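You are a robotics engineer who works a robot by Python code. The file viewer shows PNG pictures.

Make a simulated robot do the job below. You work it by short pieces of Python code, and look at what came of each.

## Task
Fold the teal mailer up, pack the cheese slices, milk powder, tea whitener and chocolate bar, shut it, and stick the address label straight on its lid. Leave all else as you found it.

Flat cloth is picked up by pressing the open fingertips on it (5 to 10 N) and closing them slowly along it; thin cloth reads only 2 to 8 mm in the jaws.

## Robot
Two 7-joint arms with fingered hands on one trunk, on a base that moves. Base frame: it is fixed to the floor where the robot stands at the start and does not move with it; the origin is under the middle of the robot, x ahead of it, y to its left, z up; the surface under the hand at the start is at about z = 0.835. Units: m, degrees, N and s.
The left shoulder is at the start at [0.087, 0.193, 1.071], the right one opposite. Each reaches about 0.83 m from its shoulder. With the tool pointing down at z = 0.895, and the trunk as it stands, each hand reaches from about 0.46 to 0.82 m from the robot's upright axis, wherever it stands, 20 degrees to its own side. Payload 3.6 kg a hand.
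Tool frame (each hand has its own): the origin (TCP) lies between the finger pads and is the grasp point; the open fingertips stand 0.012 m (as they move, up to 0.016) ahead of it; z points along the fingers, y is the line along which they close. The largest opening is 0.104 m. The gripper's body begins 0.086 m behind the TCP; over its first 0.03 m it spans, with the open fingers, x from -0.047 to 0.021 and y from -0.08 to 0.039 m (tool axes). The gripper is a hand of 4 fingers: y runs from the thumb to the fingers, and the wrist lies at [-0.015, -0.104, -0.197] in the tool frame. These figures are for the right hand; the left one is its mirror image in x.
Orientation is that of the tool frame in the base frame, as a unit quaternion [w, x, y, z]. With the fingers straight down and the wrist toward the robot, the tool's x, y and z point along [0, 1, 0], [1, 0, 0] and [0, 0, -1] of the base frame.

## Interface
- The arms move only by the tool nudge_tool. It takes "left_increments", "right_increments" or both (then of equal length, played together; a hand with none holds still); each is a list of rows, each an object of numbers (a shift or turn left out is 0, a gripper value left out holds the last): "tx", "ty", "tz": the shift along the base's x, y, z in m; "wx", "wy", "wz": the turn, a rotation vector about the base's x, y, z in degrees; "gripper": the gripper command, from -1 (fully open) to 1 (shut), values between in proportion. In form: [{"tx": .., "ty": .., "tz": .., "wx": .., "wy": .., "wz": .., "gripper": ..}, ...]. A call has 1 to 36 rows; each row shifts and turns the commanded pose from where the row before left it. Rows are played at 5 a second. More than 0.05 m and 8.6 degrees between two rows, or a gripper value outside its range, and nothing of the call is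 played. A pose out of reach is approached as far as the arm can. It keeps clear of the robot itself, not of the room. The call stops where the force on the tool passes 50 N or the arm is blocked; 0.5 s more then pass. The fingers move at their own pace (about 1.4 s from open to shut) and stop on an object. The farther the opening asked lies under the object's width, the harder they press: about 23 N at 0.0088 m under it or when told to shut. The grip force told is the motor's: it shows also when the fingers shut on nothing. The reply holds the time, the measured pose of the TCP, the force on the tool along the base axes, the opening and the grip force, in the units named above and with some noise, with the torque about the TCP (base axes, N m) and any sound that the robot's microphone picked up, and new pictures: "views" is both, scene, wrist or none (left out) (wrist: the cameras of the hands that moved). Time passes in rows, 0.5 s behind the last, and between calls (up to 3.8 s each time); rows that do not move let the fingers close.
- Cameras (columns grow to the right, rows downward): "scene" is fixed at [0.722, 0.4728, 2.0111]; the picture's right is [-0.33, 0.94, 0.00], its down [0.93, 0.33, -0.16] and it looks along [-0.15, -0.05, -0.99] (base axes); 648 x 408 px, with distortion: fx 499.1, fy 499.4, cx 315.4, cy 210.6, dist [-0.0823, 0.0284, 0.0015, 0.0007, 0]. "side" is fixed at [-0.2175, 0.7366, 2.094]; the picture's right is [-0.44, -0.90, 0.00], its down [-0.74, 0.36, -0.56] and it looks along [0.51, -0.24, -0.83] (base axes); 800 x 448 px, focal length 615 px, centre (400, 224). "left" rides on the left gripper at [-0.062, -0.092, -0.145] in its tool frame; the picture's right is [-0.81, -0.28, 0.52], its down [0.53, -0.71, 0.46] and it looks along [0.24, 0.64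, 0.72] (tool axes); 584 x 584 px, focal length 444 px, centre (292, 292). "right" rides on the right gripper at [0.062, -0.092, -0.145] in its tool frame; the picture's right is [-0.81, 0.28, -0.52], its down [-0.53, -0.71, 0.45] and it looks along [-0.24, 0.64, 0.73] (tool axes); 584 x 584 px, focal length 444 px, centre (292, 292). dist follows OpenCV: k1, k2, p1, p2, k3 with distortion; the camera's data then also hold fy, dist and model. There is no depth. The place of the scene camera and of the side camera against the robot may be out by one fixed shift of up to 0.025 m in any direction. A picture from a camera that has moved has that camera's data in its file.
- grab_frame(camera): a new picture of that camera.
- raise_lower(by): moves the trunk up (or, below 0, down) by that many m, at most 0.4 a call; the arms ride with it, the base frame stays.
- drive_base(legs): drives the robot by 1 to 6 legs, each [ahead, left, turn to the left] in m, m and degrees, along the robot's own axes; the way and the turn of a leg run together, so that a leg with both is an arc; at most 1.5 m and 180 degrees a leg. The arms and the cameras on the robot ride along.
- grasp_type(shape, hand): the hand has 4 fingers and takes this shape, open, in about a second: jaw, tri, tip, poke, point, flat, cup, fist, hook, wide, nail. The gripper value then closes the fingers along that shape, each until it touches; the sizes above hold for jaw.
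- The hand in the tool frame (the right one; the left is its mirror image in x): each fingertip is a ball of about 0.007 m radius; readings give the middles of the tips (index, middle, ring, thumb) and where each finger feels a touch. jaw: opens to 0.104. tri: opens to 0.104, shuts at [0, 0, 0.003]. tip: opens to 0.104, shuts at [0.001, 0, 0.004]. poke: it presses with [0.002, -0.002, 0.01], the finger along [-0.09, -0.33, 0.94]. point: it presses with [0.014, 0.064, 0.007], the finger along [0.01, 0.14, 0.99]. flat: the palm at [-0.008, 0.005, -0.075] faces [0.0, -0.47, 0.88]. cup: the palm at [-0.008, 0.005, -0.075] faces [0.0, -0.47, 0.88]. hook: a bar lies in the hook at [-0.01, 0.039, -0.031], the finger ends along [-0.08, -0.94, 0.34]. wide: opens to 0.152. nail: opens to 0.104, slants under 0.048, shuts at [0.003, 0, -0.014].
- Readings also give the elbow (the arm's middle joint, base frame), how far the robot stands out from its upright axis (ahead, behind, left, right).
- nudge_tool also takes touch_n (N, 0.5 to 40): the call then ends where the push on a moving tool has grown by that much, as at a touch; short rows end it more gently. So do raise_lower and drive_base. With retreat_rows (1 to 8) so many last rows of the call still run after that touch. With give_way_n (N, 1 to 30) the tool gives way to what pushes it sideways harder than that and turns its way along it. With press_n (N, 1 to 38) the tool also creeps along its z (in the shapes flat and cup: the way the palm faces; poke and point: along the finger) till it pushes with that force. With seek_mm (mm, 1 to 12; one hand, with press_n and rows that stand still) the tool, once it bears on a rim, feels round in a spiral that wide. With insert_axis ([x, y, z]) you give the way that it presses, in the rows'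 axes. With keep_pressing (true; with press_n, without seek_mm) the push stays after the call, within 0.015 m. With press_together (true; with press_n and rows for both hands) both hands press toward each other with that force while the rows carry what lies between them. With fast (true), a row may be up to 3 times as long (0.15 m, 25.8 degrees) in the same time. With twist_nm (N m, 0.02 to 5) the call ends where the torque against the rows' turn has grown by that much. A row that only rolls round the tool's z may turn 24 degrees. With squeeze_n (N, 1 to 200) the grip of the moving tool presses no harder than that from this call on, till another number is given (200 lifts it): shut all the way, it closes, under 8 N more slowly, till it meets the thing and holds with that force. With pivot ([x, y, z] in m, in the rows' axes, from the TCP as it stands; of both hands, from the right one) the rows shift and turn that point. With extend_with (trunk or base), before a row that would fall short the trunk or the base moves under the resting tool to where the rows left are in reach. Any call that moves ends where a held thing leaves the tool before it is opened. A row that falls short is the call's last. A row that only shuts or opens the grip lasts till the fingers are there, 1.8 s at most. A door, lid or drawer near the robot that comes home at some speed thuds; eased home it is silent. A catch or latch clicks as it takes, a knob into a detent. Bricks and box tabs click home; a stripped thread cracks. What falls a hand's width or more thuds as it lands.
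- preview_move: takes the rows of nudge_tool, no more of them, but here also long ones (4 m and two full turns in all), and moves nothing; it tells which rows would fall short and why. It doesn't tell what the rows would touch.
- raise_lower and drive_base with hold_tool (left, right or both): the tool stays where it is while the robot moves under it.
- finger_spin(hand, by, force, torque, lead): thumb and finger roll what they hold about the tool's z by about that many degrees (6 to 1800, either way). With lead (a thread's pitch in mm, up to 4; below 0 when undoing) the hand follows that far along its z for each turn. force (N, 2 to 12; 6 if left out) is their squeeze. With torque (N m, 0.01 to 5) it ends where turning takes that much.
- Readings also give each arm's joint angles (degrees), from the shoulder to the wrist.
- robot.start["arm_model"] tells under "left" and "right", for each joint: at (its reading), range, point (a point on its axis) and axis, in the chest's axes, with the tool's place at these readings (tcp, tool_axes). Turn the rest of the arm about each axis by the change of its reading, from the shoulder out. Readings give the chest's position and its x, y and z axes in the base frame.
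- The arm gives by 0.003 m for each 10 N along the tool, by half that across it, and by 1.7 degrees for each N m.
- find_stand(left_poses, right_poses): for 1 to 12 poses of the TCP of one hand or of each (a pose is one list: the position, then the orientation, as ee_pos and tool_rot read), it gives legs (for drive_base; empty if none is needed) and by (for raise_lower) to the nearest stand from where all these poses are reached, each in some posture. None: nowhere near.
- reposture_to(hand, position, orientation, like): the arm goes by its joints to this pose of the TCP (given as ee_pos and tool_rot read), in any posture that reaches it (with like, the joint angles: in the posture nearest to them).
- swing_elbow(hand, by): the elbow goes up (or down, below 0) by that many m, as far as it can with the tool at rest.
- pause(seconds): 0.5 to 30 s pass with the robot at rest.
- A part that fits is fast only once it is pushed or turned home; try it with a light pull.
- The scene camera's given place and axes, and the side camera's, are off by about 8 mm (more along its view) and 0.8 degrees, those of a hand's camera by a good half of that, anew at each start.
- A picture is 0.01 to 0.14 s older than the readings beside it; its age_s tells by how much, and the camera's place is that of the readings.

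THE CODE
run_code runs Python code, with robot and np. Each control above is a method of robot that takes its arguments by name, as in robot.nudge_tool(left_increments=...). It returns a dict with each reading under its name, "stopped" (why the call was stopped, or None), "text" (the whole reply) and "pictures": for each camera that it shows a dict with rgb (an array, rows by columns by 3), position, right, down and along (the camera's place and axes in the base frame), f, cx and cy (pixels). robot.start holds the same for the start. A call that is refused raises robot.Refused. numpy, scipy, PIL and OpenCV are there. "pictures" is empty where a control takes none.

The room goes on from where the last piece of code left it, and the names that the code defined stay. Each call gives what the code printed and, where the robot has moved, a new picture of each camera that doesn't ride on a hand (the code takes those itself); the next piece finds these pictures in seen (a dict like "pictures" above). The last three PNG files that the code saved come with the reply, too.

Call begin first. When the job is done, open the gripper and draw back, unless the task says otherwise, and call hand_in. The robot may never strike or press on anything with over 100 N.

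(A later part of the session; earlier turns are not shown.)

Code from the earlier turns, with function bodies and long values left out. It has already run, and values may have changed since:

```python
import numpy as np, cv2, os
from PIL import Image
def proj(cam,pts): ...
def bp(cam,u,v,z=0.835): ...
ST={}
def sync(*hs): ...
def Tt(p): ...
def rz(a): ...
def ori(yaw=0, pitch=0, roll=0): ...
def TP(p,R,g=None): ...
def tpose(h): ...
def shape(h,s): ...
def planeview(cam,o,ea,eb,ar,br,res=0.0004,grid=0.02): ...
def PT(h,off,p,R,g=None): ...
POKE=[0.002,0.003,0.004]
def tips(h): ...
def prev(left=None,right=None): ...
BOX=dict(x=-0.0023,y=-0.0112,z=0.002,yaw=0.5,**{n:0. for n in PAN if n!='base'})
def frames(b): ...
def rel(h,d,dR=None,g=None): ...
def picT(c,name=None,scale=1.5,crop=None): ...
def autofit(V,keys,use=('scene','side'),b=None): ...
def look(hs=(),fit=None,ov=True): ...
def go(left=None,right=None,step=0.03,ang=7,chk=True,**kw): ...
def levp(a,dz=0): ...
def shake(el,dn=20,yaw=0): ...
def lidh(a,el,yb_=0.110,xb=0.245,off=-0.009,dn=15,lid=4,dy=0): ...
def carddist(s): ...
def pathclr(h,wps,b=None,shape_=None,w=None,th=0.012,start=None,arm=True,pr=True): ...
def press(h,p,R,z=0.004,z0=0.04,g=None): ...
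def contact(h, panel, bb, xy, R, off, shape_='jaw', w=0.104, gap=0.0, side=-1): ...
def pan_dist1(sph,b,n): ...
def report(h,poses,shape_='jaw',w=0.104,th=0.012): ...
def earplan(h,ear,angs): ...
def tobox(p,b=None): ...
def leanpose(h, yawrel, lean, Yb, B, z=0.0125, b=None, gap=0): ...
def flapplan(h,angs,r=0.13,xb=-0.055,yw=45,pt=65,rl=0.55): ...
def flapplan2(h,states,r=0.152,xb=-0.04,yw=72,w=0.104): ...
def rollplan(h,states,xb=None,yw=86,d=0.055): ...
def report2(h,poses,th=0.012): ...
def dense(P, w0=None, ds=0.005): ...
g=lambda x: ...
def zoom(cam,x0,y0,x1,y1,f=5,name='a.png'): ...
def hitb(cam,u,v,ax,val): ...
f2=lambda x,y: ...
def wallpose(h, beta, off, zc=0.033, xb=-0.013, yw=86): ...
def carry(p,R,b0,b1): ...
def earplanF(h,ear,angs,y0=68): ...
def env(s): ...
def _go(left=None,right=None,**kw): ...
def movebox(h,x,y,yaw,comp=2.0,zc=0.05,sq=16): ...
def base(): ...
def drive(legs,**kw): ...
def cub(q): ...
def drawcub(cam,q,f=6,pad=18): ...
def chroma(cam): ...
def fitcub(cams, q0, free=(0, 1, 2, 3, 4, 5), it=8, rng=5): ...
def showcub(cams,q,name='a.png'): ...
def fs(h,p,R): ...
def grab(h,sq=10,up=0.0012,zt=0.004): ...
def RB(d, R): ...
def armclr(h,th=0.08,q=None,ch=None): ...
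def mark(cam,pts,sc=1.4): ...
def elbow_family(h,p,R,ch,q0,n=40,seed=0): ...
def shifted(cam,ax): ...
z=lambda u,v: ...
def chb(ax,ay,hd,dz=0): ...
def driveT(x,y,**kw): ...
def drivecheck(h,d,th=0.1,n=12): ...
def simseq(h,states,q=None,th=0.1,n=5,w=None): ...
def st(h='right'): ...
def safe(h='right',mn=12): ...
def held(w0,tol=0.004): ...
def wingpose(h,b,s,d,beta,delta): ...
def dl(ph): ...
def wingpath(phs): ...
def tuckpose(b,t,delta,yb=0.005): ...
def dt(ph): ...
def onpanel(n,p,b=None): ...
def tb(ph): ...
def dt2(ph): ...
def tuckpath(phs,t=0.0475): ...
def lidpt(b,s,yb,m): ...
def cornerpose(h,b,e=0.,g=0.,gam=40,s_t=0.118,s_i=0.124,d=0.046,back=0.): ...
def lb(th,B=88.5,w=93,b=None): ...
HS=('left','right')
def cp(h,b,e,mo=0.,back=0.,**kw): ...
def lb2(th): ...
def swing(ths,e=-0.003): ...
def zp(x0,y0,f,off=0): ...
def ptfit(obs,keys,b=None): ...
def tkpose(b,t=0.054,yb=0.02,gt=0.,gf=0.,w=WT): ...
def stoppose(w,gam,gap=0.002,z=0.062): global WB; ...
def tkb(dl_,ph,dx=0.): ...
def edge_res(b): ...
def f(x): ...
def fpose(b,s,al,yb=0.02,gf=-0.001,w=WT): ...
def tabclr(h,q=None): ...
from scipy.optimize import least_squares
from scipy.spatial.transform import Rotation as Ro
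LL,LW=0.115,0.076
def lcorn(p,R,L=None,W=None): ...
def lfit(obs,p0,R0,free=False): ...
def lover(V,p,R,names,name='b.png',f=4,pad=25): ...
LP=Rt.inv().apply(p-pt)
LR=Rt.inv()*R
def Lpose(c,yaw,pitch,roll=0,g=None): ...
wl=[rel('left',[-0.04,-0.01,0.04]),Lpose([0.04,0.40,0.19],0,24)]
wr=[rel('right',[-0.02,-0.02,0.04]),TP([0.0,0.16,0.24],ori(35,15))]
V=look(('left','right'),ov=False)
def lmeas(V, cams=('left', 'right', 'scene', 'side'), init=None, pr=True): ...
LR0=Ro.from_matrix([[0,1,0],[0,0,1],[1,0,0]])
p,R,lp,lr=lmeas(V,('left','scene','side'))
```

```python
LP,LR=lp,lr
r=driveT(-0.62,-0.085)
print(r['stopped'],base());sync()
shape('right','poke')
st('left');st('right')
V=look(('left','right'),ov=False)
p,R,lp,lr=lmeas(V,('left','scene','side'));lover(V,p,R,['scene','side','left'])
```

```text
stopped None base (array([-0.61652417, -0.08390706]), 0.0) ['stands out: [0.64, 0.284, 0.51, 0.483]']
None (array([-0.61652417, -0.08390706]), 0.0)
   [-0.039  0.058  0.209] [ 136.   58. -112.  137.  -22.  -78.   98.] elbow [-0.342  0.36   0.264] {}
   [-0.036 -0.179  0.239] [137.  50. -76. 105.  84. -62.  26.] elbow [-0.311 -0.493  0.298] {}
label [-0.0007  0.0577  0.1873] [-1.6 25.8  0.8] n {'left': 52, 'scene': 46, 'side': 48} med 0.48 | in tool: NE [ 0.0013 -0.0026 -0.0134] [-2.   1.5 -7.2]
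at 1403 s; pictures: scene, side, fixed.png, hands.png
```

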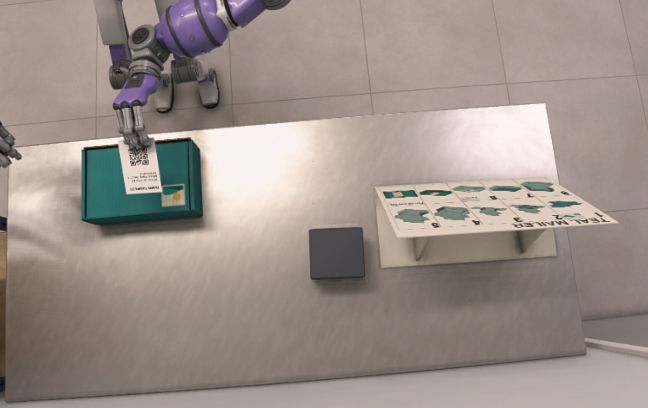

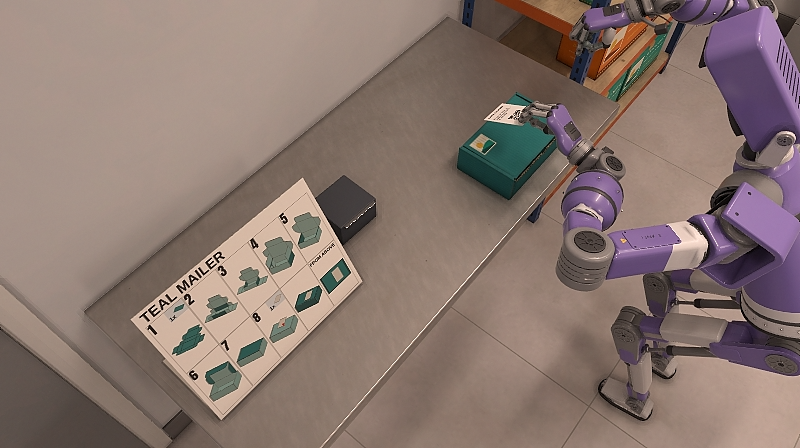

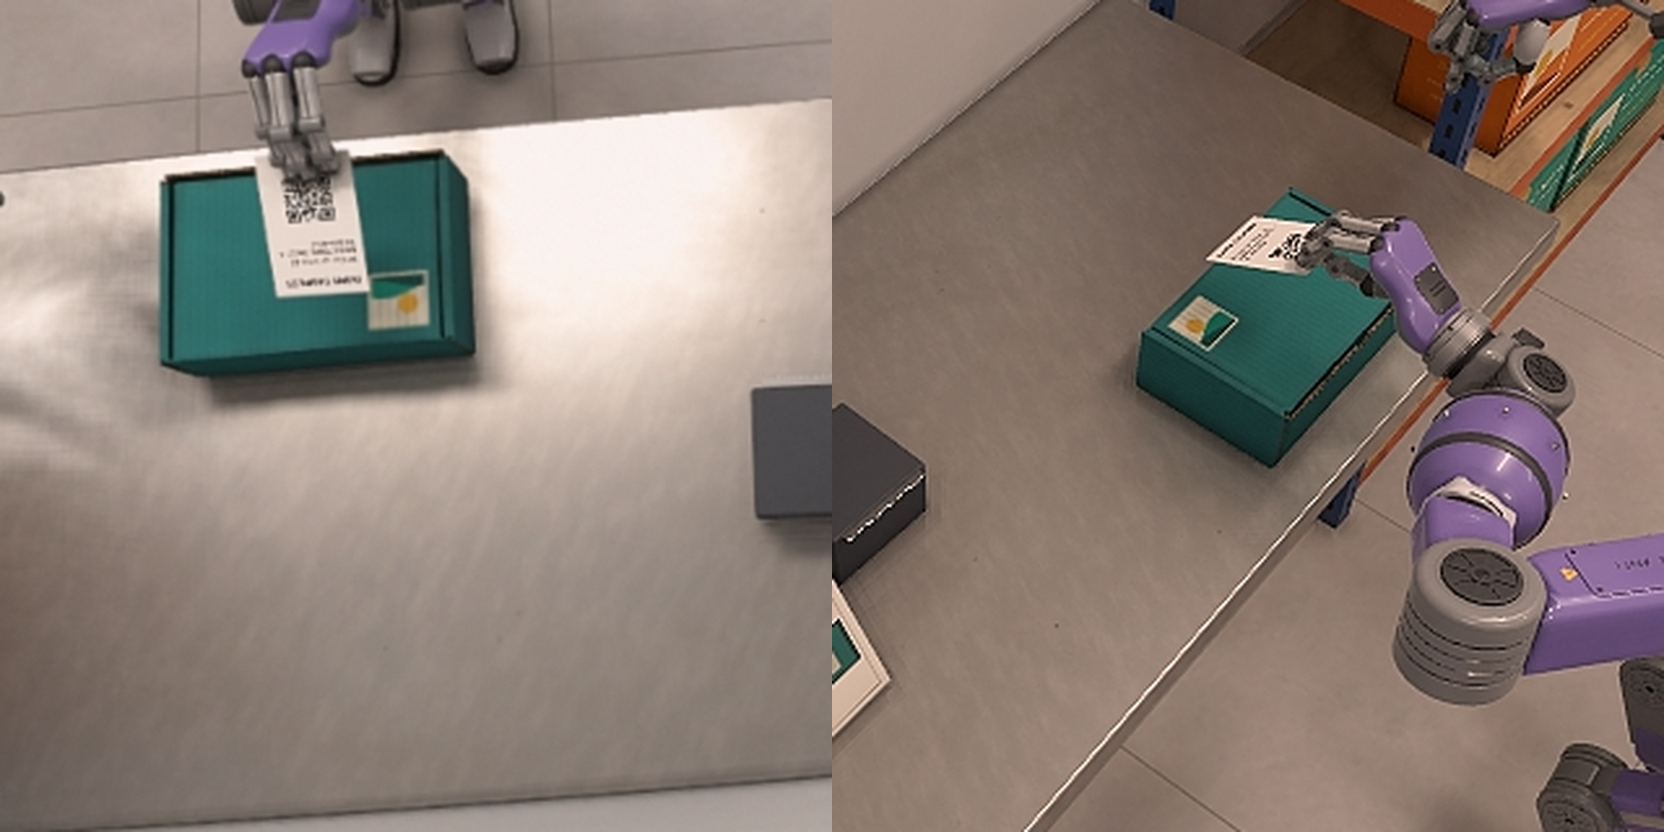

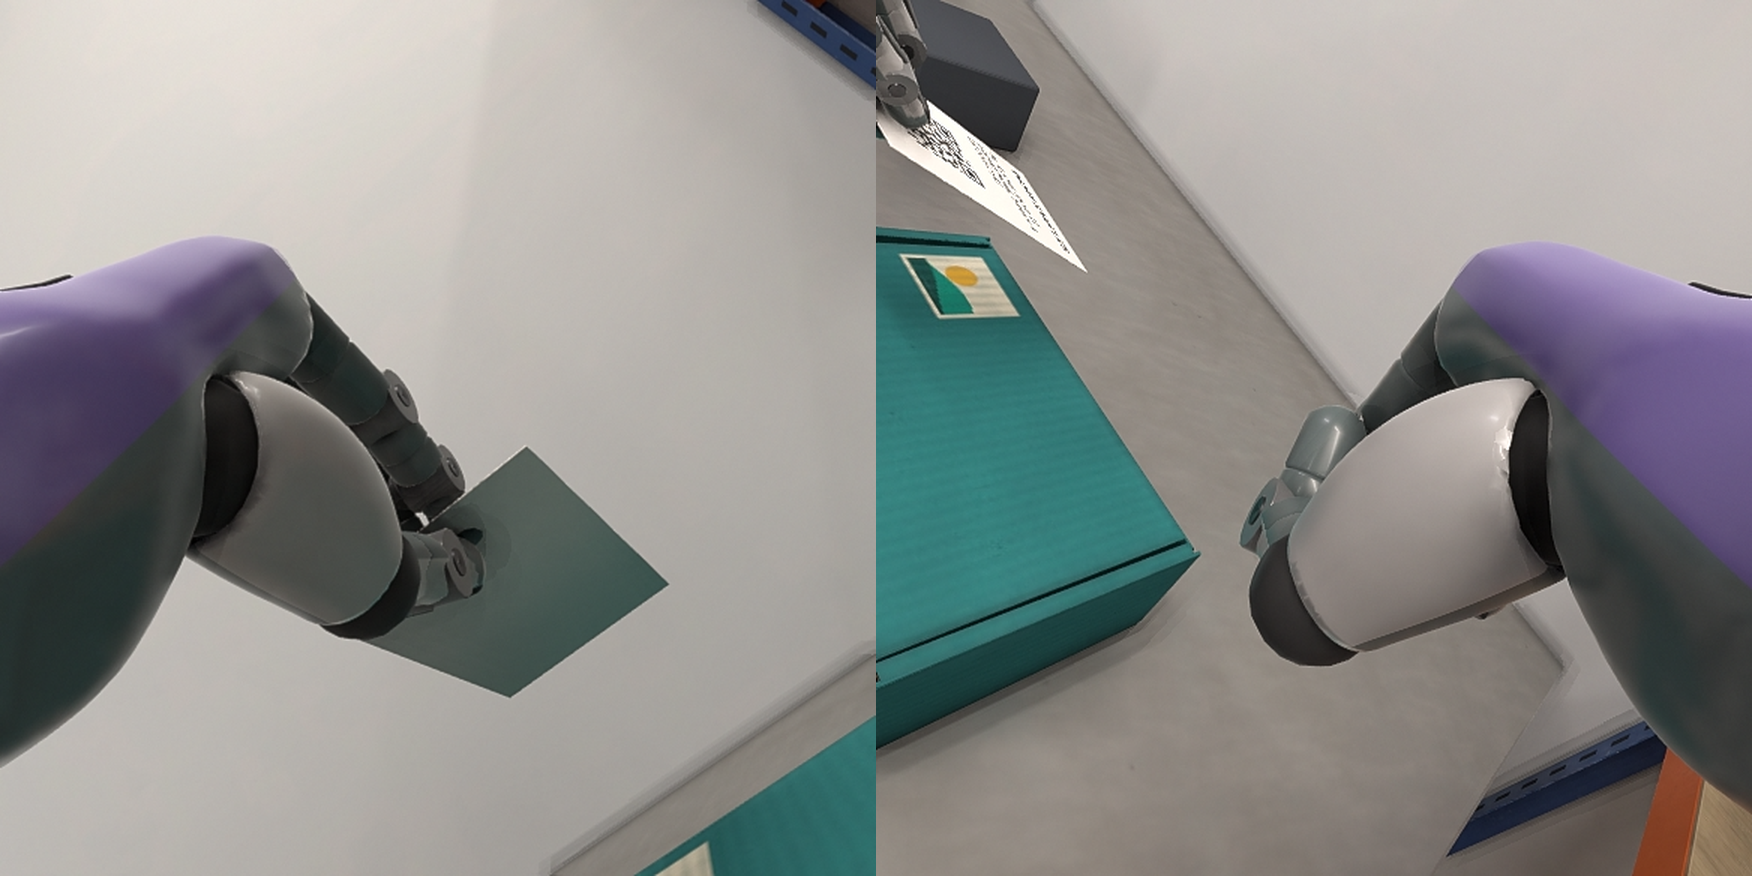

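```python
LP,LR=lp,lr
ZL=0.0805
def Lfar(fe,yaw,pitch,roll=0,g=None):
    Rl=Ro.from_euler('ZYX',[yaw,pitch,roll],degrees=True);return Lpose(np.array(fe)-Rl.apply([LL/2,0,0]),yaw,pitch,roll,g)
FE=np.array([BOX['x']+LL/2,BOX['y']-0.020,ZL])
wl=[Lfar(FE+[0,0.02,0.06],0,22),Lfar(FE+[0,0,0.015],0,19)]
Rp=ori(65,19)
wr=[TP([0.02,-0.13,0.2],ori(55,19)),TP([0.075,-0.075,0.135],Rp)]
pathclr('left',wl,th=0.03);pathclr('right',wr,th=0.05)
print(prev(left=wl,right=wr))
print(tips('right').round(3),ST['right_fingertips'])
```

```text
left [{}, {'F': 24, 'lid': 27, 'tuck': 27}]
right [{}, {'B': 44, 'lid': 44}]
every row is in reach
None
[[-0.034 -0.174  0.236]
 [-0.042 -0.194  0.277]
 [-0.039 -0.211  0.287]
 [-0.05  -0.175  0.277]] [[0.0029, 0.0043, 0.0042], [-0.0089, -0.003, -0.0406], [-0.0243, -0.0071, -0.0521], [0.0108, 0.0012, -0.0392]]
at 1403 s; pictures: scene, side
```

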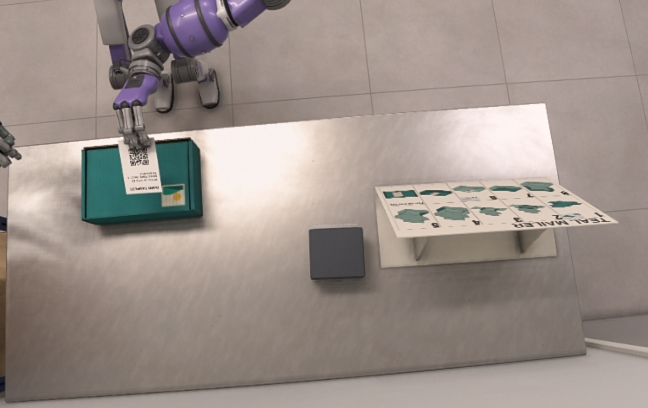

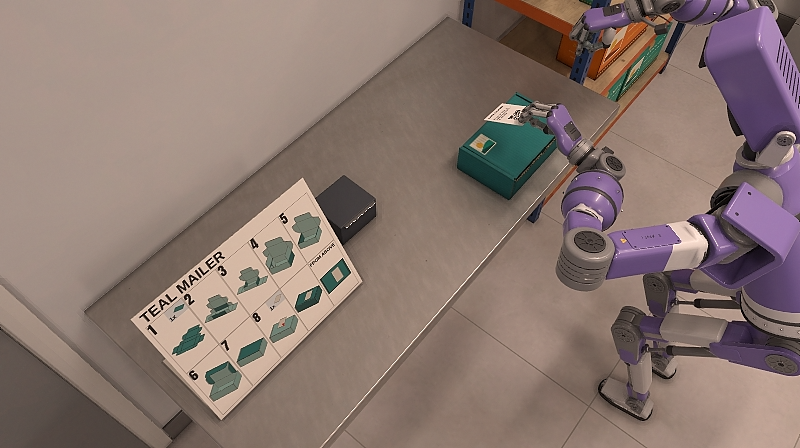

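```python
r=go(left=wl,right=[TP([0.03,-0.13,0.2],ori(55,19)),TP([0.07,-0.09,0.16],Rp)],step=0.012,ang=3,still=2)
st('left');st('right');print(tabclr('left'))
V=look(('left','right'),ov=False)
p,R,lp,lr=lmeas(V,('left','right','scene','side'));lover(V,p,R,['scene','side','left','right'])
print((lcorn(p,R)-[BOX['x'],BOX['y'],ZL]).round(4))
```

```text
t=1406.6 stopped=None
  left T=[-0.0366 -0.009   0.1314] F=[-0.1  0.1 -0.2] w=0.0009 gf=9.6
  right T=[ 0.0686 -0.0876  0.1593] F=[-0.  -0.  -0.2] w=0.0000 gf=0.0
  # left_touch: [[-0.0056, -0.0001, 0.0037], [0.0099, -0.0014, 0.0024], [0.0277, -0.0018, -0.0008], [-0.0007, -0.0007, 0.002]]
   [-0.037 -0.009  0.131] [ 120.   38. -116.  126.  -39.  -97.  102.] elbow [-0.267  0.279  0.205] {'h_F': 24, 'h_lid': 27, 'h_tuck': 27}
   [ 0.069 -0.088  0.159] [122.  23. -69.  59. 107. -58. -35.] elbow [-0.234 -0.373  0.238] {'post': 42, 'h_B': 69, 'h_lid': 68, 'h_eBR': 76, 'h_sR': 73, 'h_tR': 70, 'h_iR': 70, 'h_wR': 72, 'h_post': 75}
102
label [ 0.0052 -0.0098  0.1152] [ 0.3 19.8  1.5] n {'left': 52, 'right': 46, 'scene': 47, 'side': 46} med 0.48 | in tool: NE [-0.0008 -0.0004 -0.0127] [-1.7  2.5 -5.7]
[[-0.0511 -0.0591  0.0532]
 [ 0.0571 -0.0586  0.0142]
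 [ 0.0574  0.0174  0.0161]
 [-0.0508  0.0168  0.0552]]
at 1407 s; pictures: scene, side, fixed.png, hands.png, b.png
```

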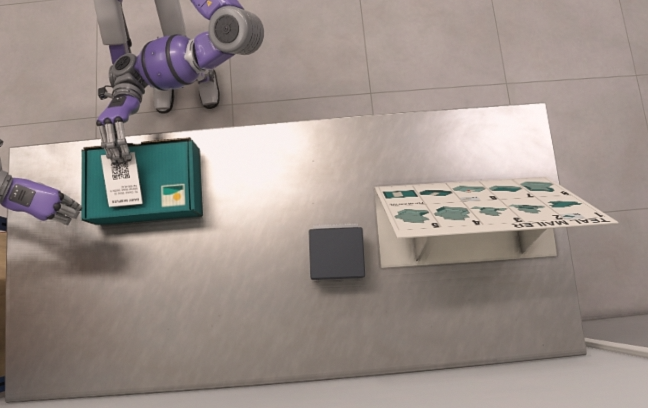

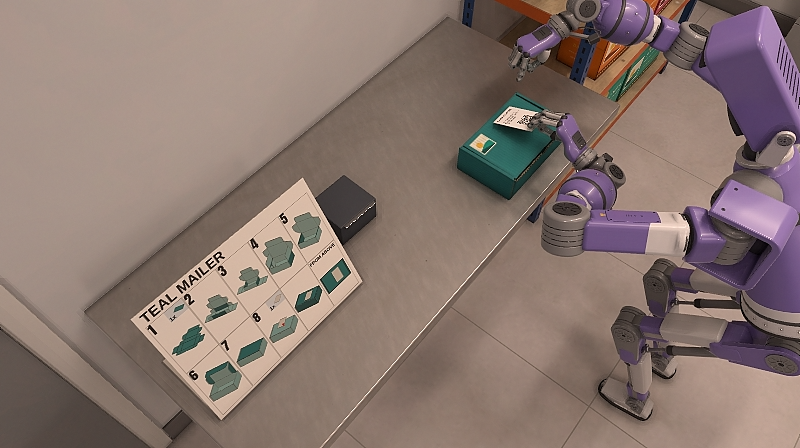

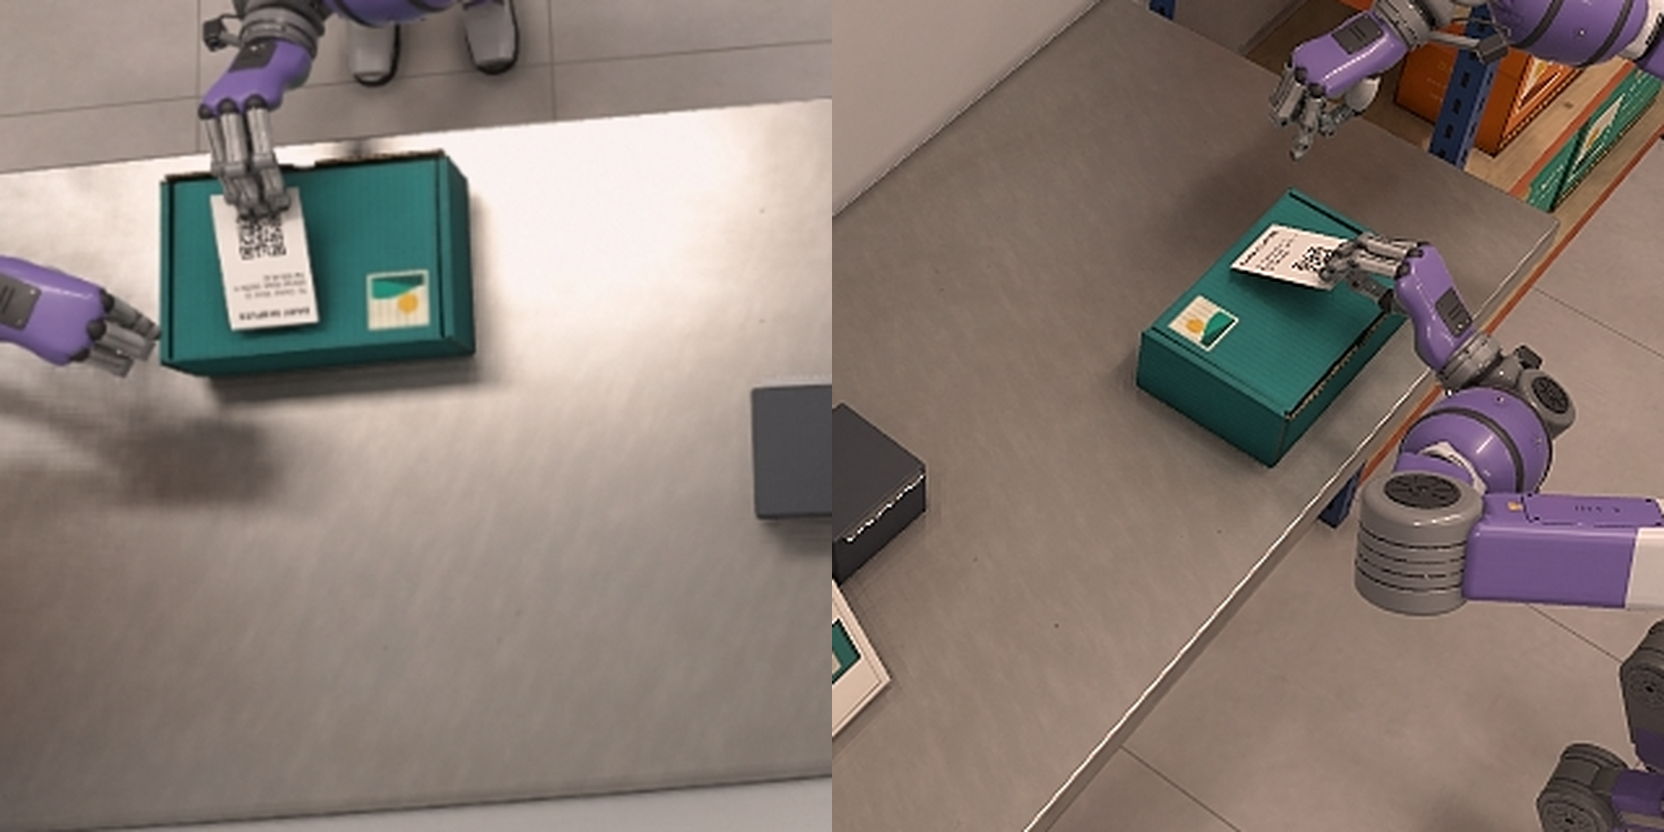

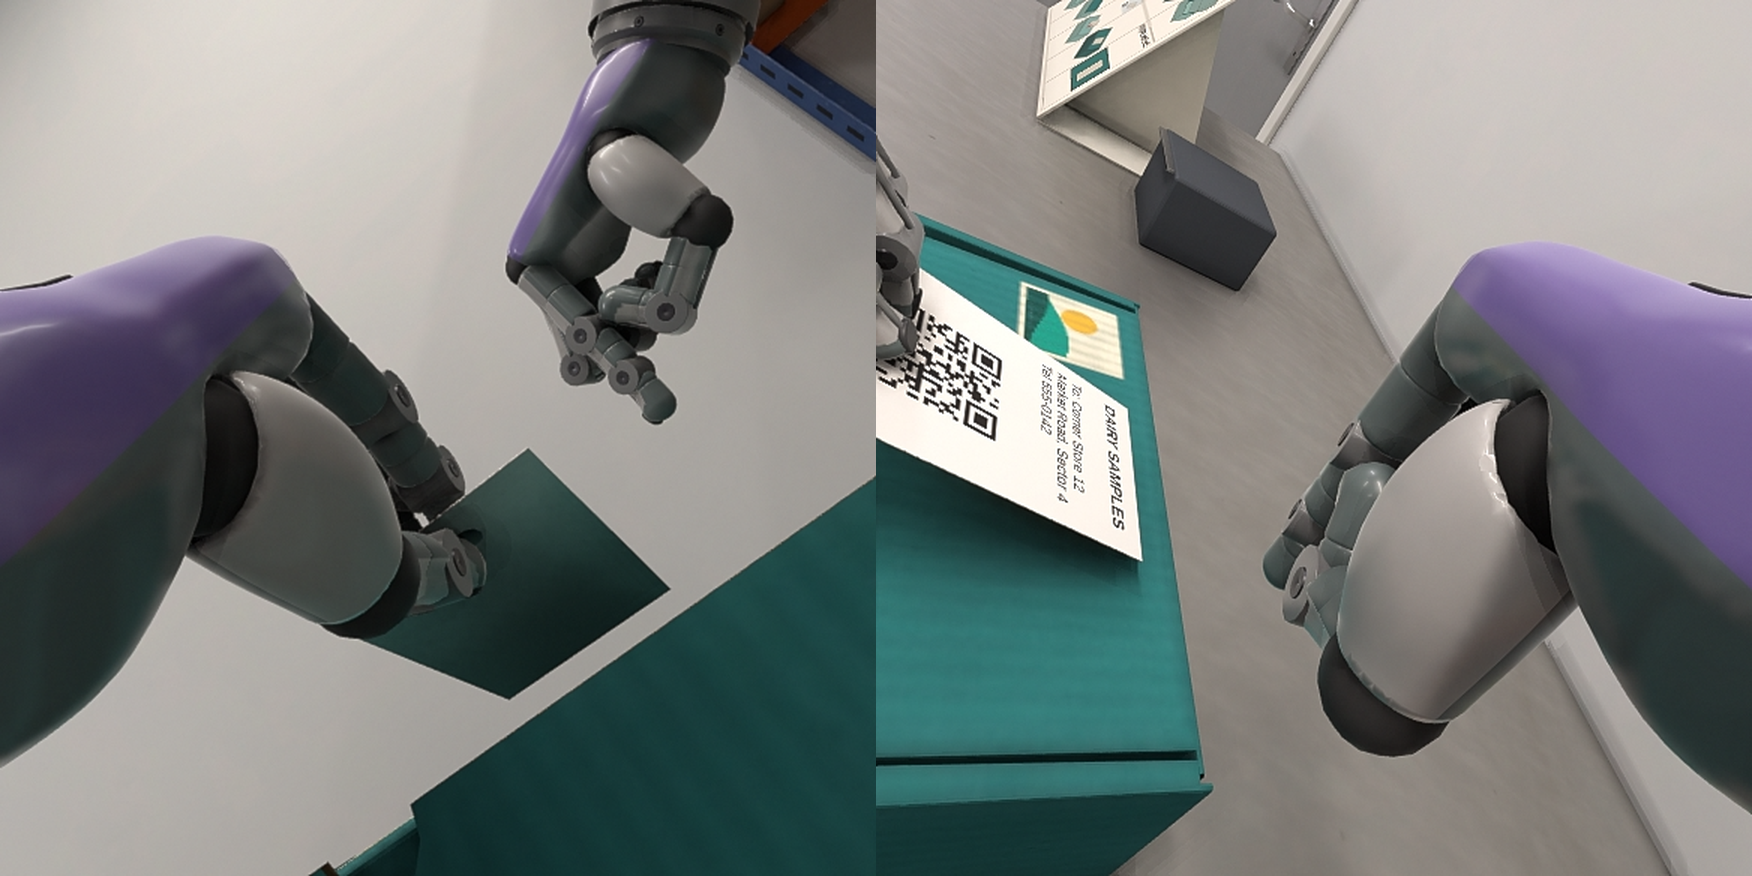

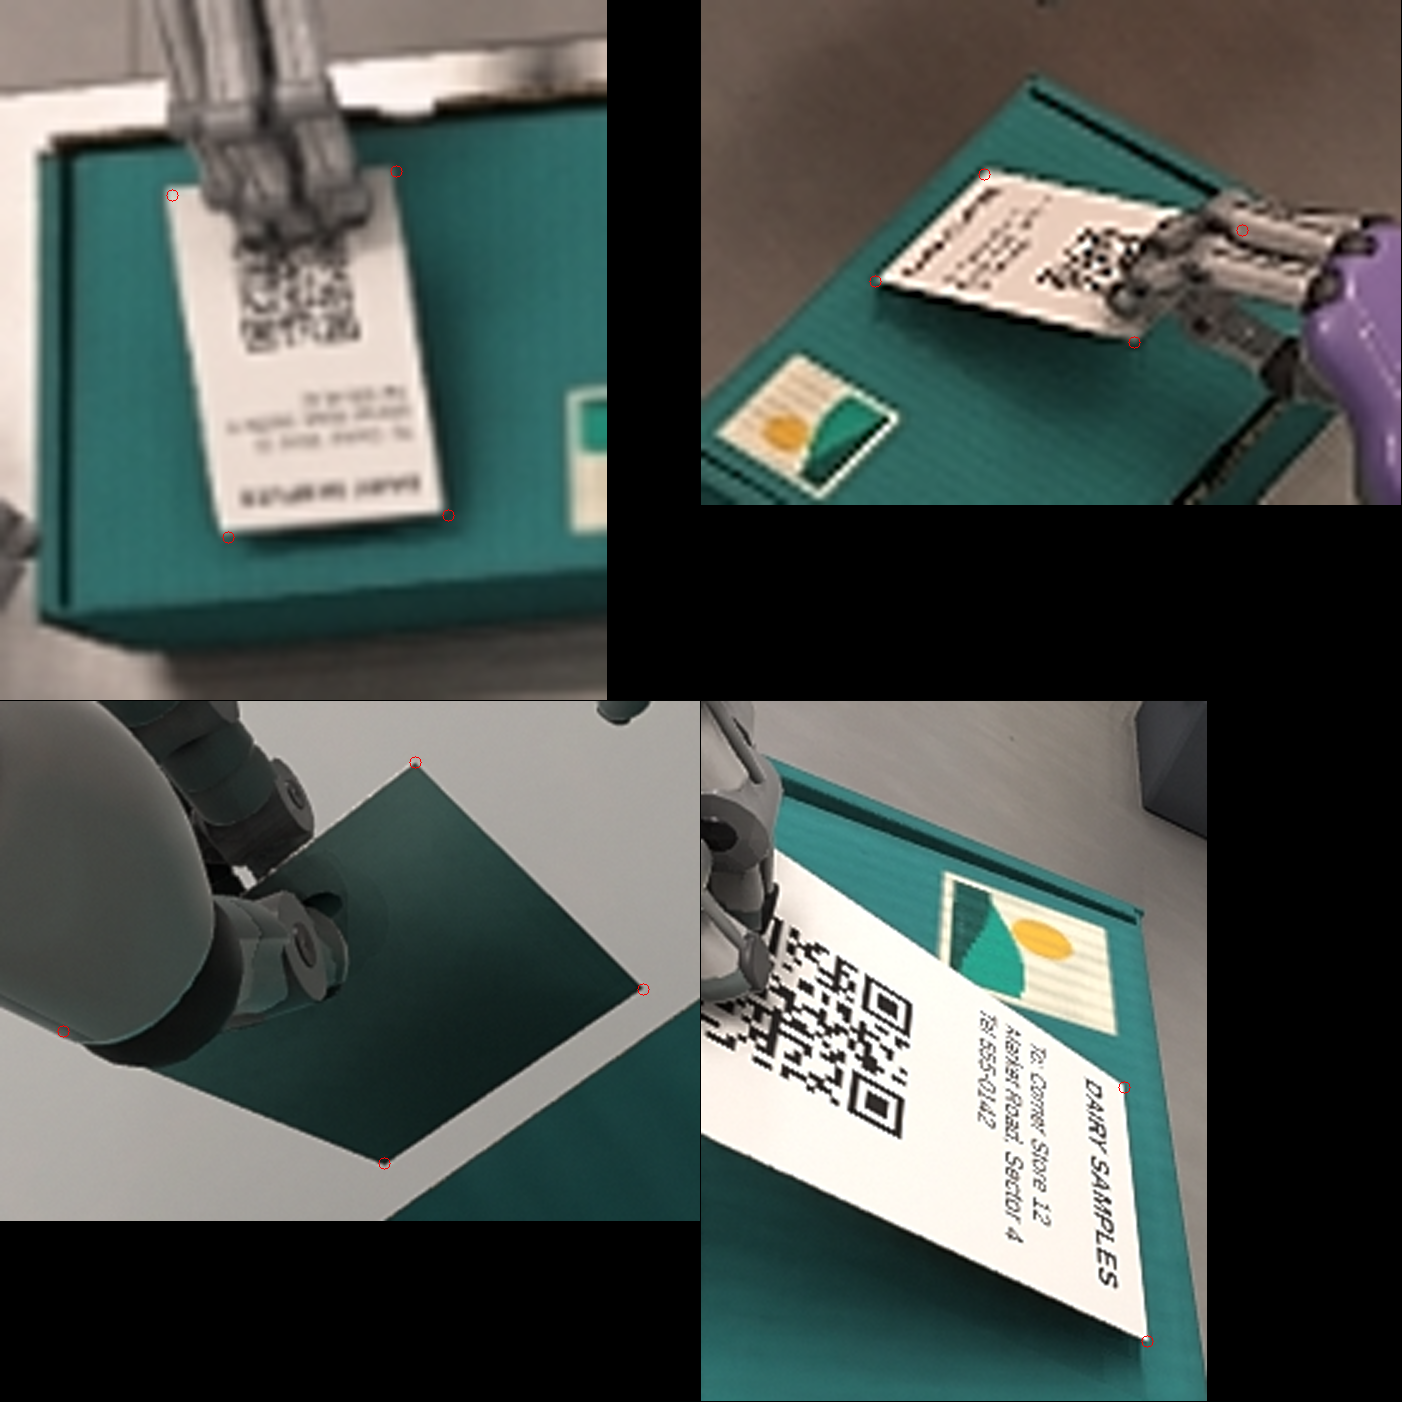

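```python
zr=zp(0,0,1.5,876)
for nm,pts in dict(back=[(1141,316),(1160,460),(1199,750)],right=[(880,758),(1110,751)],logo=[(1021,282),(1116,315),(1124,378)]).items():
    P=np.array([bp(V['right'],*zr(u,v),z=ZL) for u,v in pts]);d=P[-1]-P[0];print(nm,P.round(4).tolist(),np.degrees(np.arctan2(d[1],d[0])).round(1))
b=autofit(V,['x','y','yaw']);print({k:round(float(b[k]),4) for k in('x','y','yaw')})
ims=[planeview(V[n],[0,0,ZL],[0,-1,0],[-1,0,0],(-0.16,0.14),(-0.11,0.11),0.0005) for n in('scene','side','right')]
Image.fromarray(np.hstack(ims)).save('a.png')
```

```text
back [[0.0838, 0.1332, 0.0805], [0.0819, 0.0213, 0.0805], [0.0799, -0.1061, 0.0805]] -90.9
right [[-0.0074, -0.1068, 0.0805], [0.0504, -0.106, 0.0805]] 0.8
logo [[0.0191, 0.1213, 0.0805], [0.0685, 0.1245, 0.0805], [0.0689, 0.072, 0.0805]] -44.7
{'x': -0.0012, 'y': 0.0104, 'yaw': -0.6986}
{'x': -0.0012, 'y': 0.0104, 'yaw': -0.6986}
at 1407 s; pictures: a.png
```

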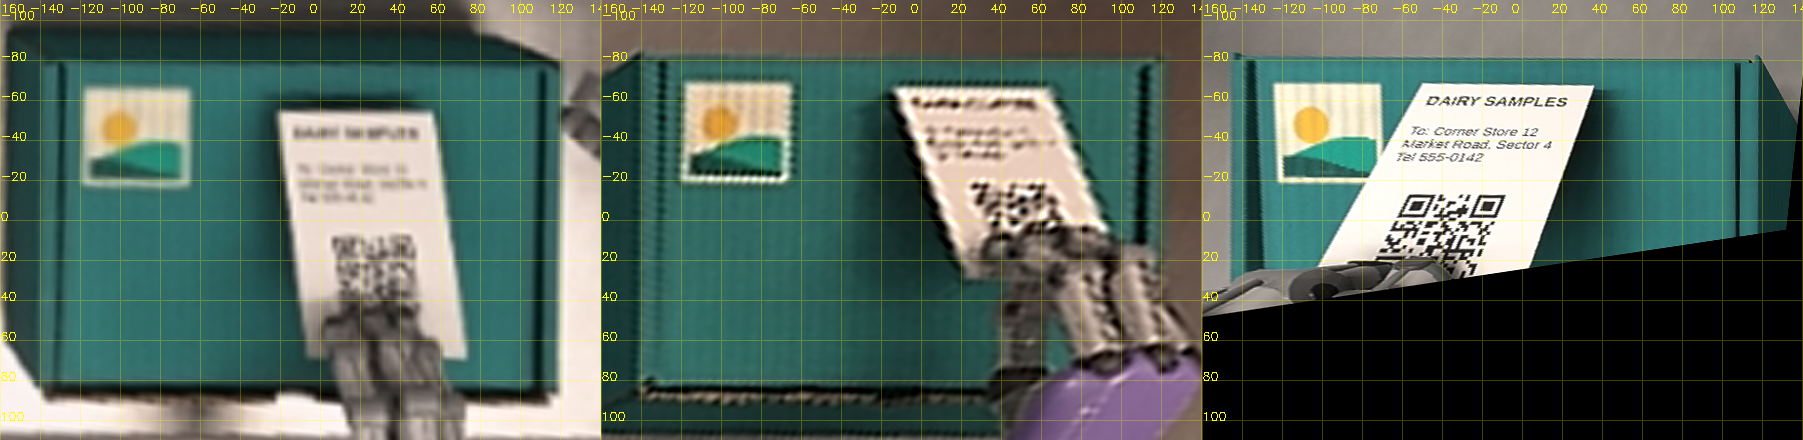

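```python
LP,LR=lp,lr
BOX.update(x=0.0,y=0.0107,yaw=-0.3)
FE=np.array([LL/2,BOX['y']-0.020,ZL])
r=go(left=Lfar(FE+[0,0,0.004],-0.3,19.5),step=0.004,ang=1,still=2)
V={c:picT(c) for c in('scene','side','left','right')}
p,R,lp,lr=lmeas(V);lover(V,p,R,['scene','side','left','right'])
print((lcorn(p,R)-[BOX['x'],BOX['y'],ZL]).round(4));st('left')
```

```text
t=1407.9 stopped=None
  left T=[-0.039  -0.0075  0.1212] F=[ 0.4  0.2 -0.1] w=0.0009 gf=10.1
  # left_touch: [[-0.0062, 0.0, 0.0024], [0.0104, -0.0013, 0.0023], [0.0281, -0.0033, -0.0013], [-0.0002, -0.0012, 0.0021]]
label [ 0.0018 -0.0076  0.1046] [-0.8 18.8  0.1] n {'left': 20, 'right': 45, 'scene': 50, 'side': 49} med 0.35 | in tool: NE [ 0.0008 -0.0022 -0.0135] [-2.1  1.6 -5.4]
[[-0.0532 -0.0555  0.0426]
 [ 0.0557 -0.0571  0.0055]
 [ 0.0568  0.0189  0.0056]
 [-0.052   0.0205  0.0427]]
   [-0.039 -0.008  0.121] [ 118.   38. -117.  125.  -41.  -98.  104.] elbow [-0.27   0.278  0.195] {'h_F': 14, 'h_lid': 18, 'h_tuck': 18}
at 1408 s; pictures: scene, side, b.png
```

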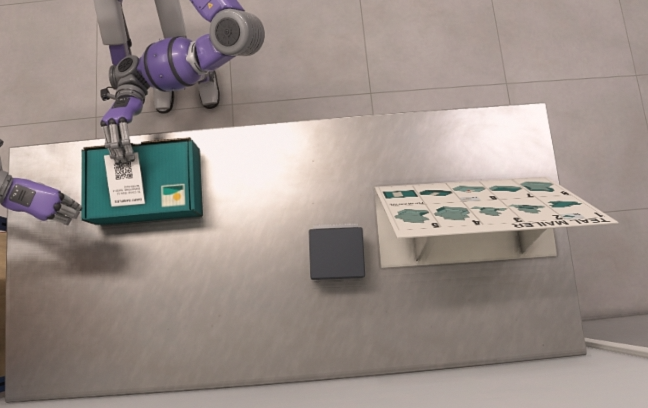

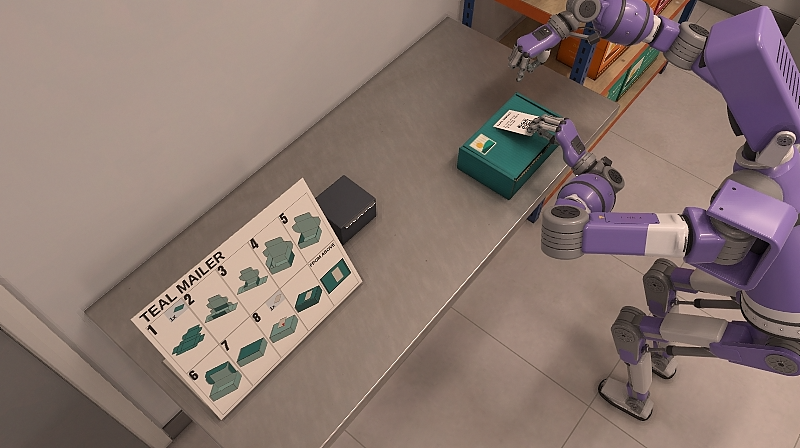

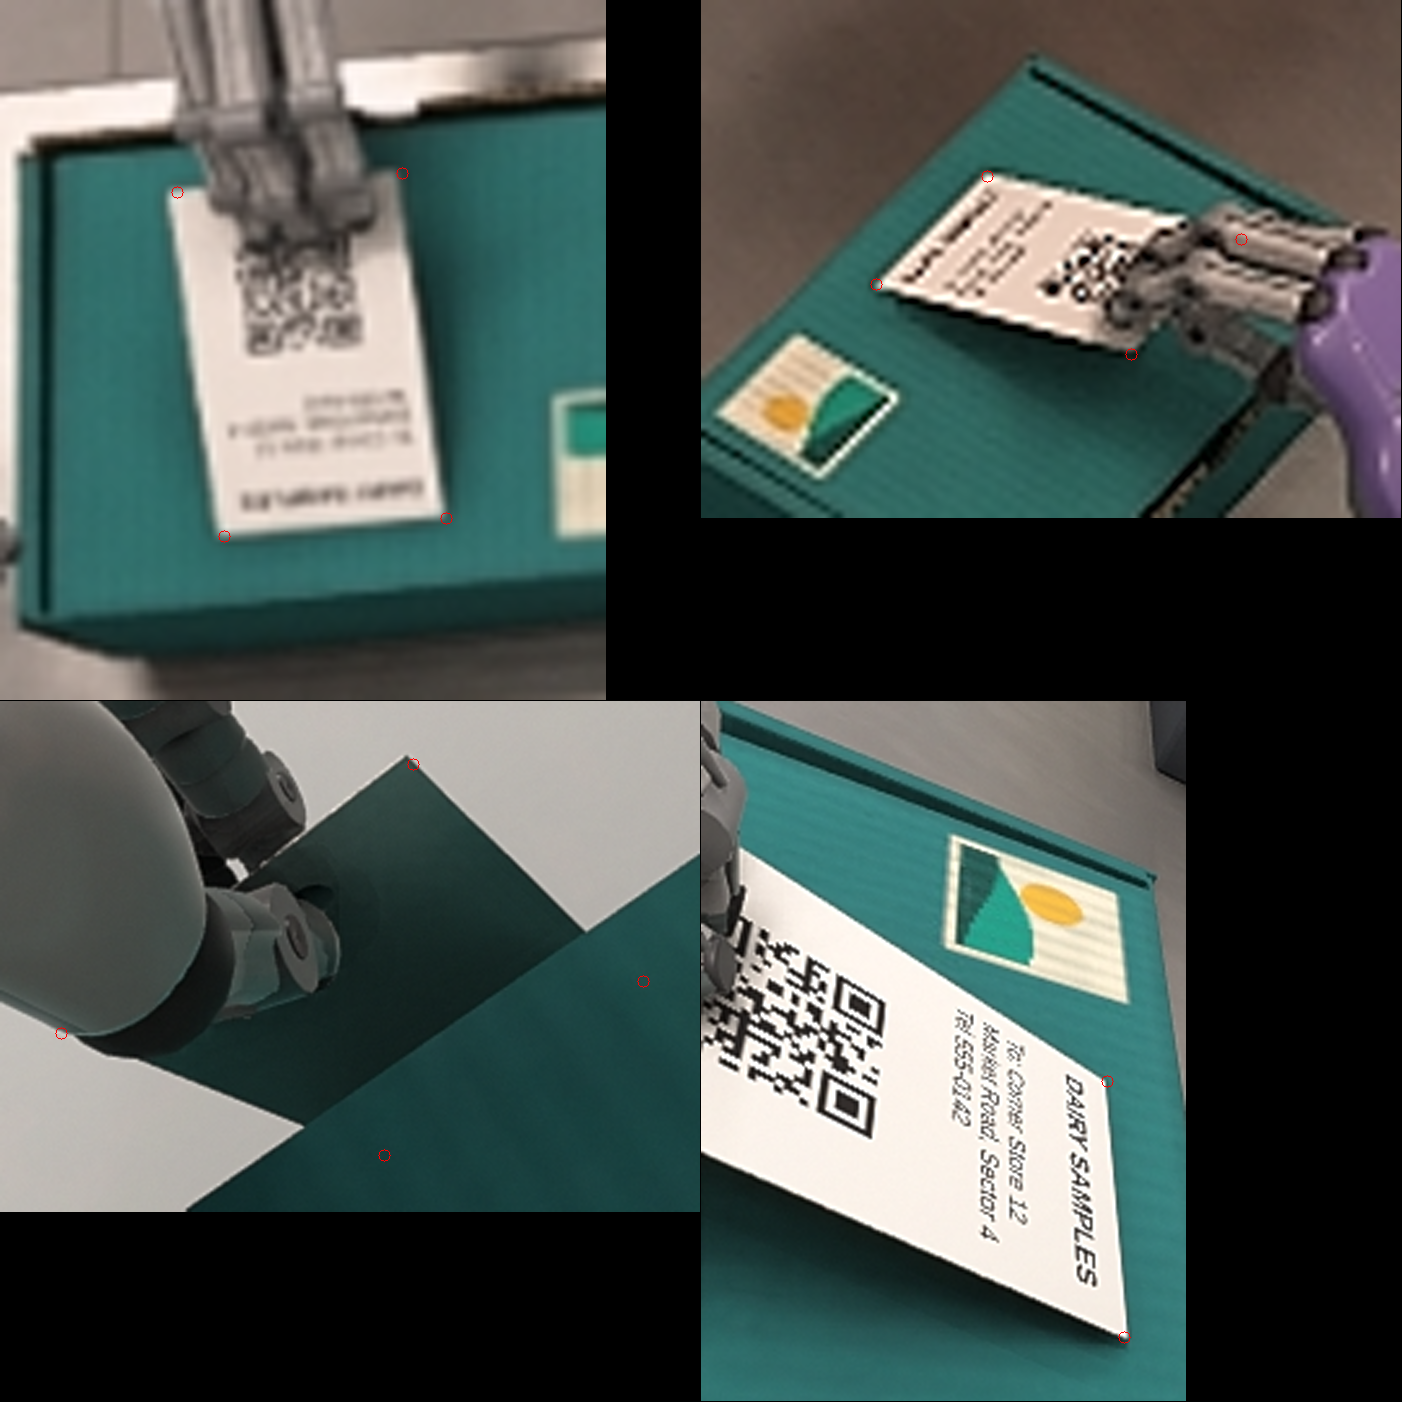

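```python
r=go(left=rel('left',[0.0005,-0.001,-0.007],rz(0.3)),step=0.002,still=3,touch_n=3)
print(r['stopped'])
V={c:picT(c) for c in('scene','side','left','right')}
p,R,lp,lr=lmeas(V);lover(V,p,R,['scene','side','left','right'])
print((lcorn(p,R)-[BOX['x'],BOX['y'],ZL]).round(4));st('left')
```

```text
t=1409.5 stopped=None
  left T=[-0.0394 -0.0092  0.1122] F=[-0.   0.2  0.3] w=0.0009 gf=10.1
  # left_touch: [[-0.0055, 0.0004, 0.0027], [0.0102, -0.0022, 0.0024], [0.0287, -0.0025, -0.0004], [-0.0001, -0.0008, 0.0025]]
None
label [ 0.0024 -0.0095  0.0991] [-1.  15.4  0.3] n {'left': 16, 'right': 45, 'scene': 54, 'side': 50} med 0.26 | in tool: NE [ 0.0008 -0.0019 -0.0137] [-2.1 -1.6 -4.9]
[[-0.0537 -0.0572  0.0337]
 [ 0.0571 -0.0591  0.0031]
 [ 0.0585  0.0169  0.0035]
 [-0.0523  0.0188  0.0341]]
   [-0.039 -0.009  0.112] [ 118.   37. -118.  124.  -42.  -98.  105.] elbow [-0.269  0.274  0.194] {'h_F': 6, 'h_lid': 11, 'h_tuck': 11}
at 1410 s; pictures: scene, side, b.png
```

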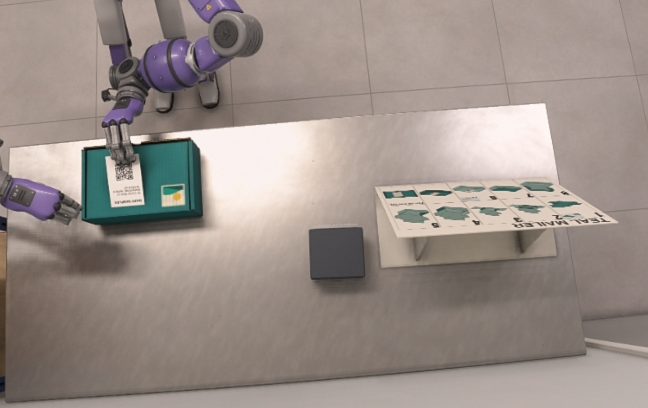

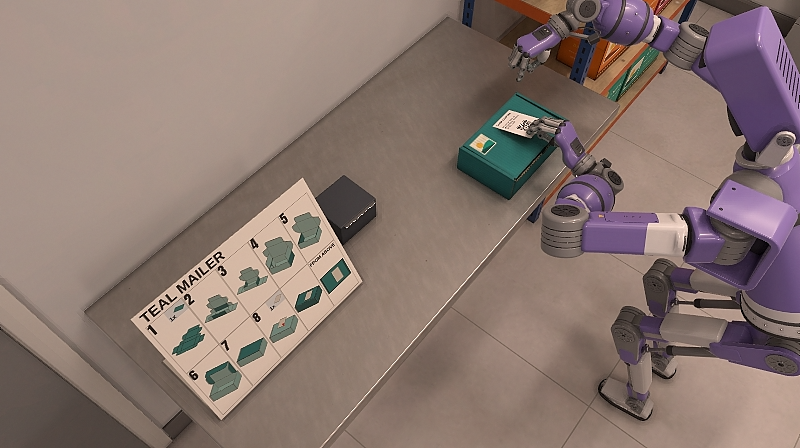

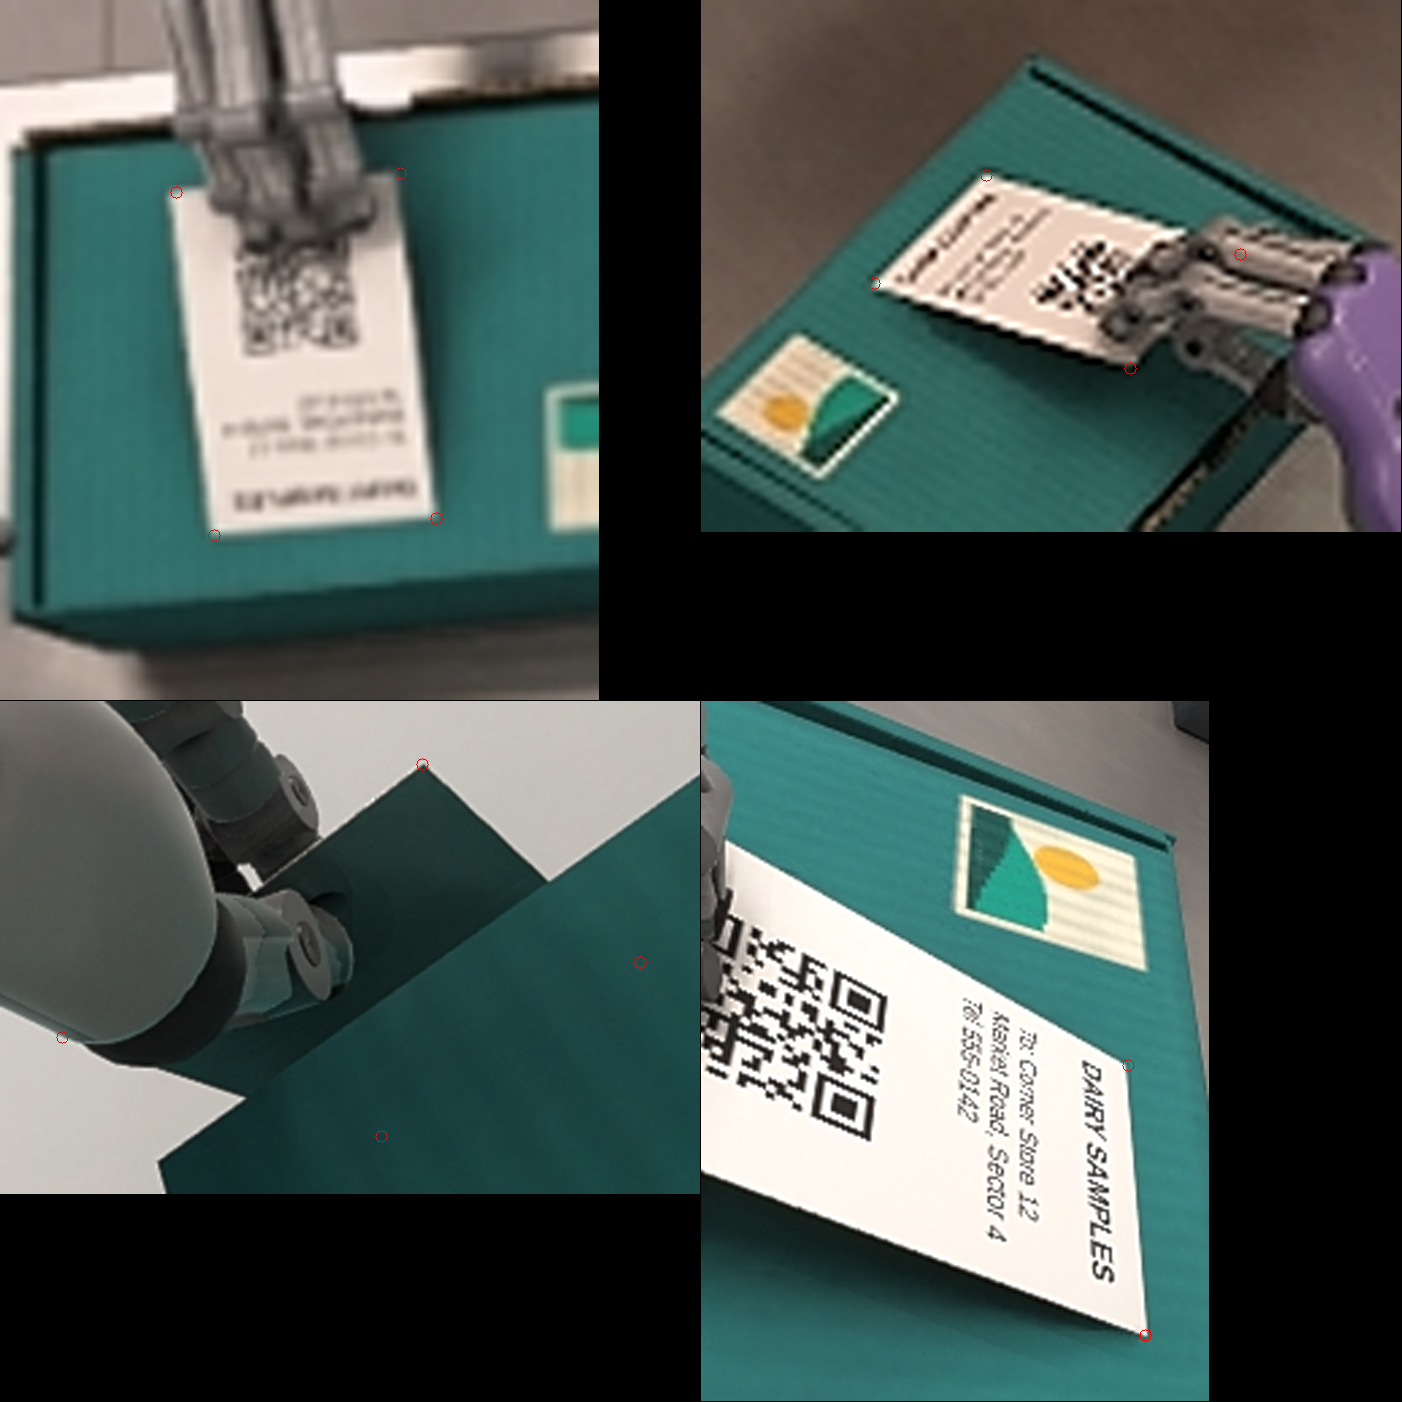

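```python
PK=np.array([0.0029,0.0043,0.0042])
wr=[PT('right',PK,[0.06,-0.04,0.135],Rp),PT('right',PK,[0.048,-0.0103,0.105],Rp)]
pathclr('right',wr,th=0.06)
r=go(right=wr,step=0.012,still=2)
st('right');print(tips('right')[0].round(4))
V=look(('left','right'),ov=False)
```

```text
right [{'B': 50, 'lid': 46}, {'B': 33, 'lid': 17, 'other': 47}]
t=1411.8 stopped=None
  right T=[ 0.0489 -0.0146  0.1069] F=[0.3 0.3 0.1] w=0.0000 gf=0.1
  # left_touch: [[-0.0066, 0.0001, 0.0024], [0.0106, -0.0008, 0.0016], [0.0265, -0.0028, -0.0005], [0.002, -0.0014, 0.0019]]
   [ 0.049 -0.015  0.107] [118.  19. -74.  67. 101. -48. -26.] elbow [-0.227 -0.354  0.214] {'h_B': 32, 'h_lid': 16, 'h_eBR': 79, 'h_sR': 76, 'h_tR': 71, 'h_iR': 71, 'h_wR': 72}
[ 0.0476 -0.013   0.1035]
at 1412 s; pictures: scene, side, fixed.png, hands.png
```

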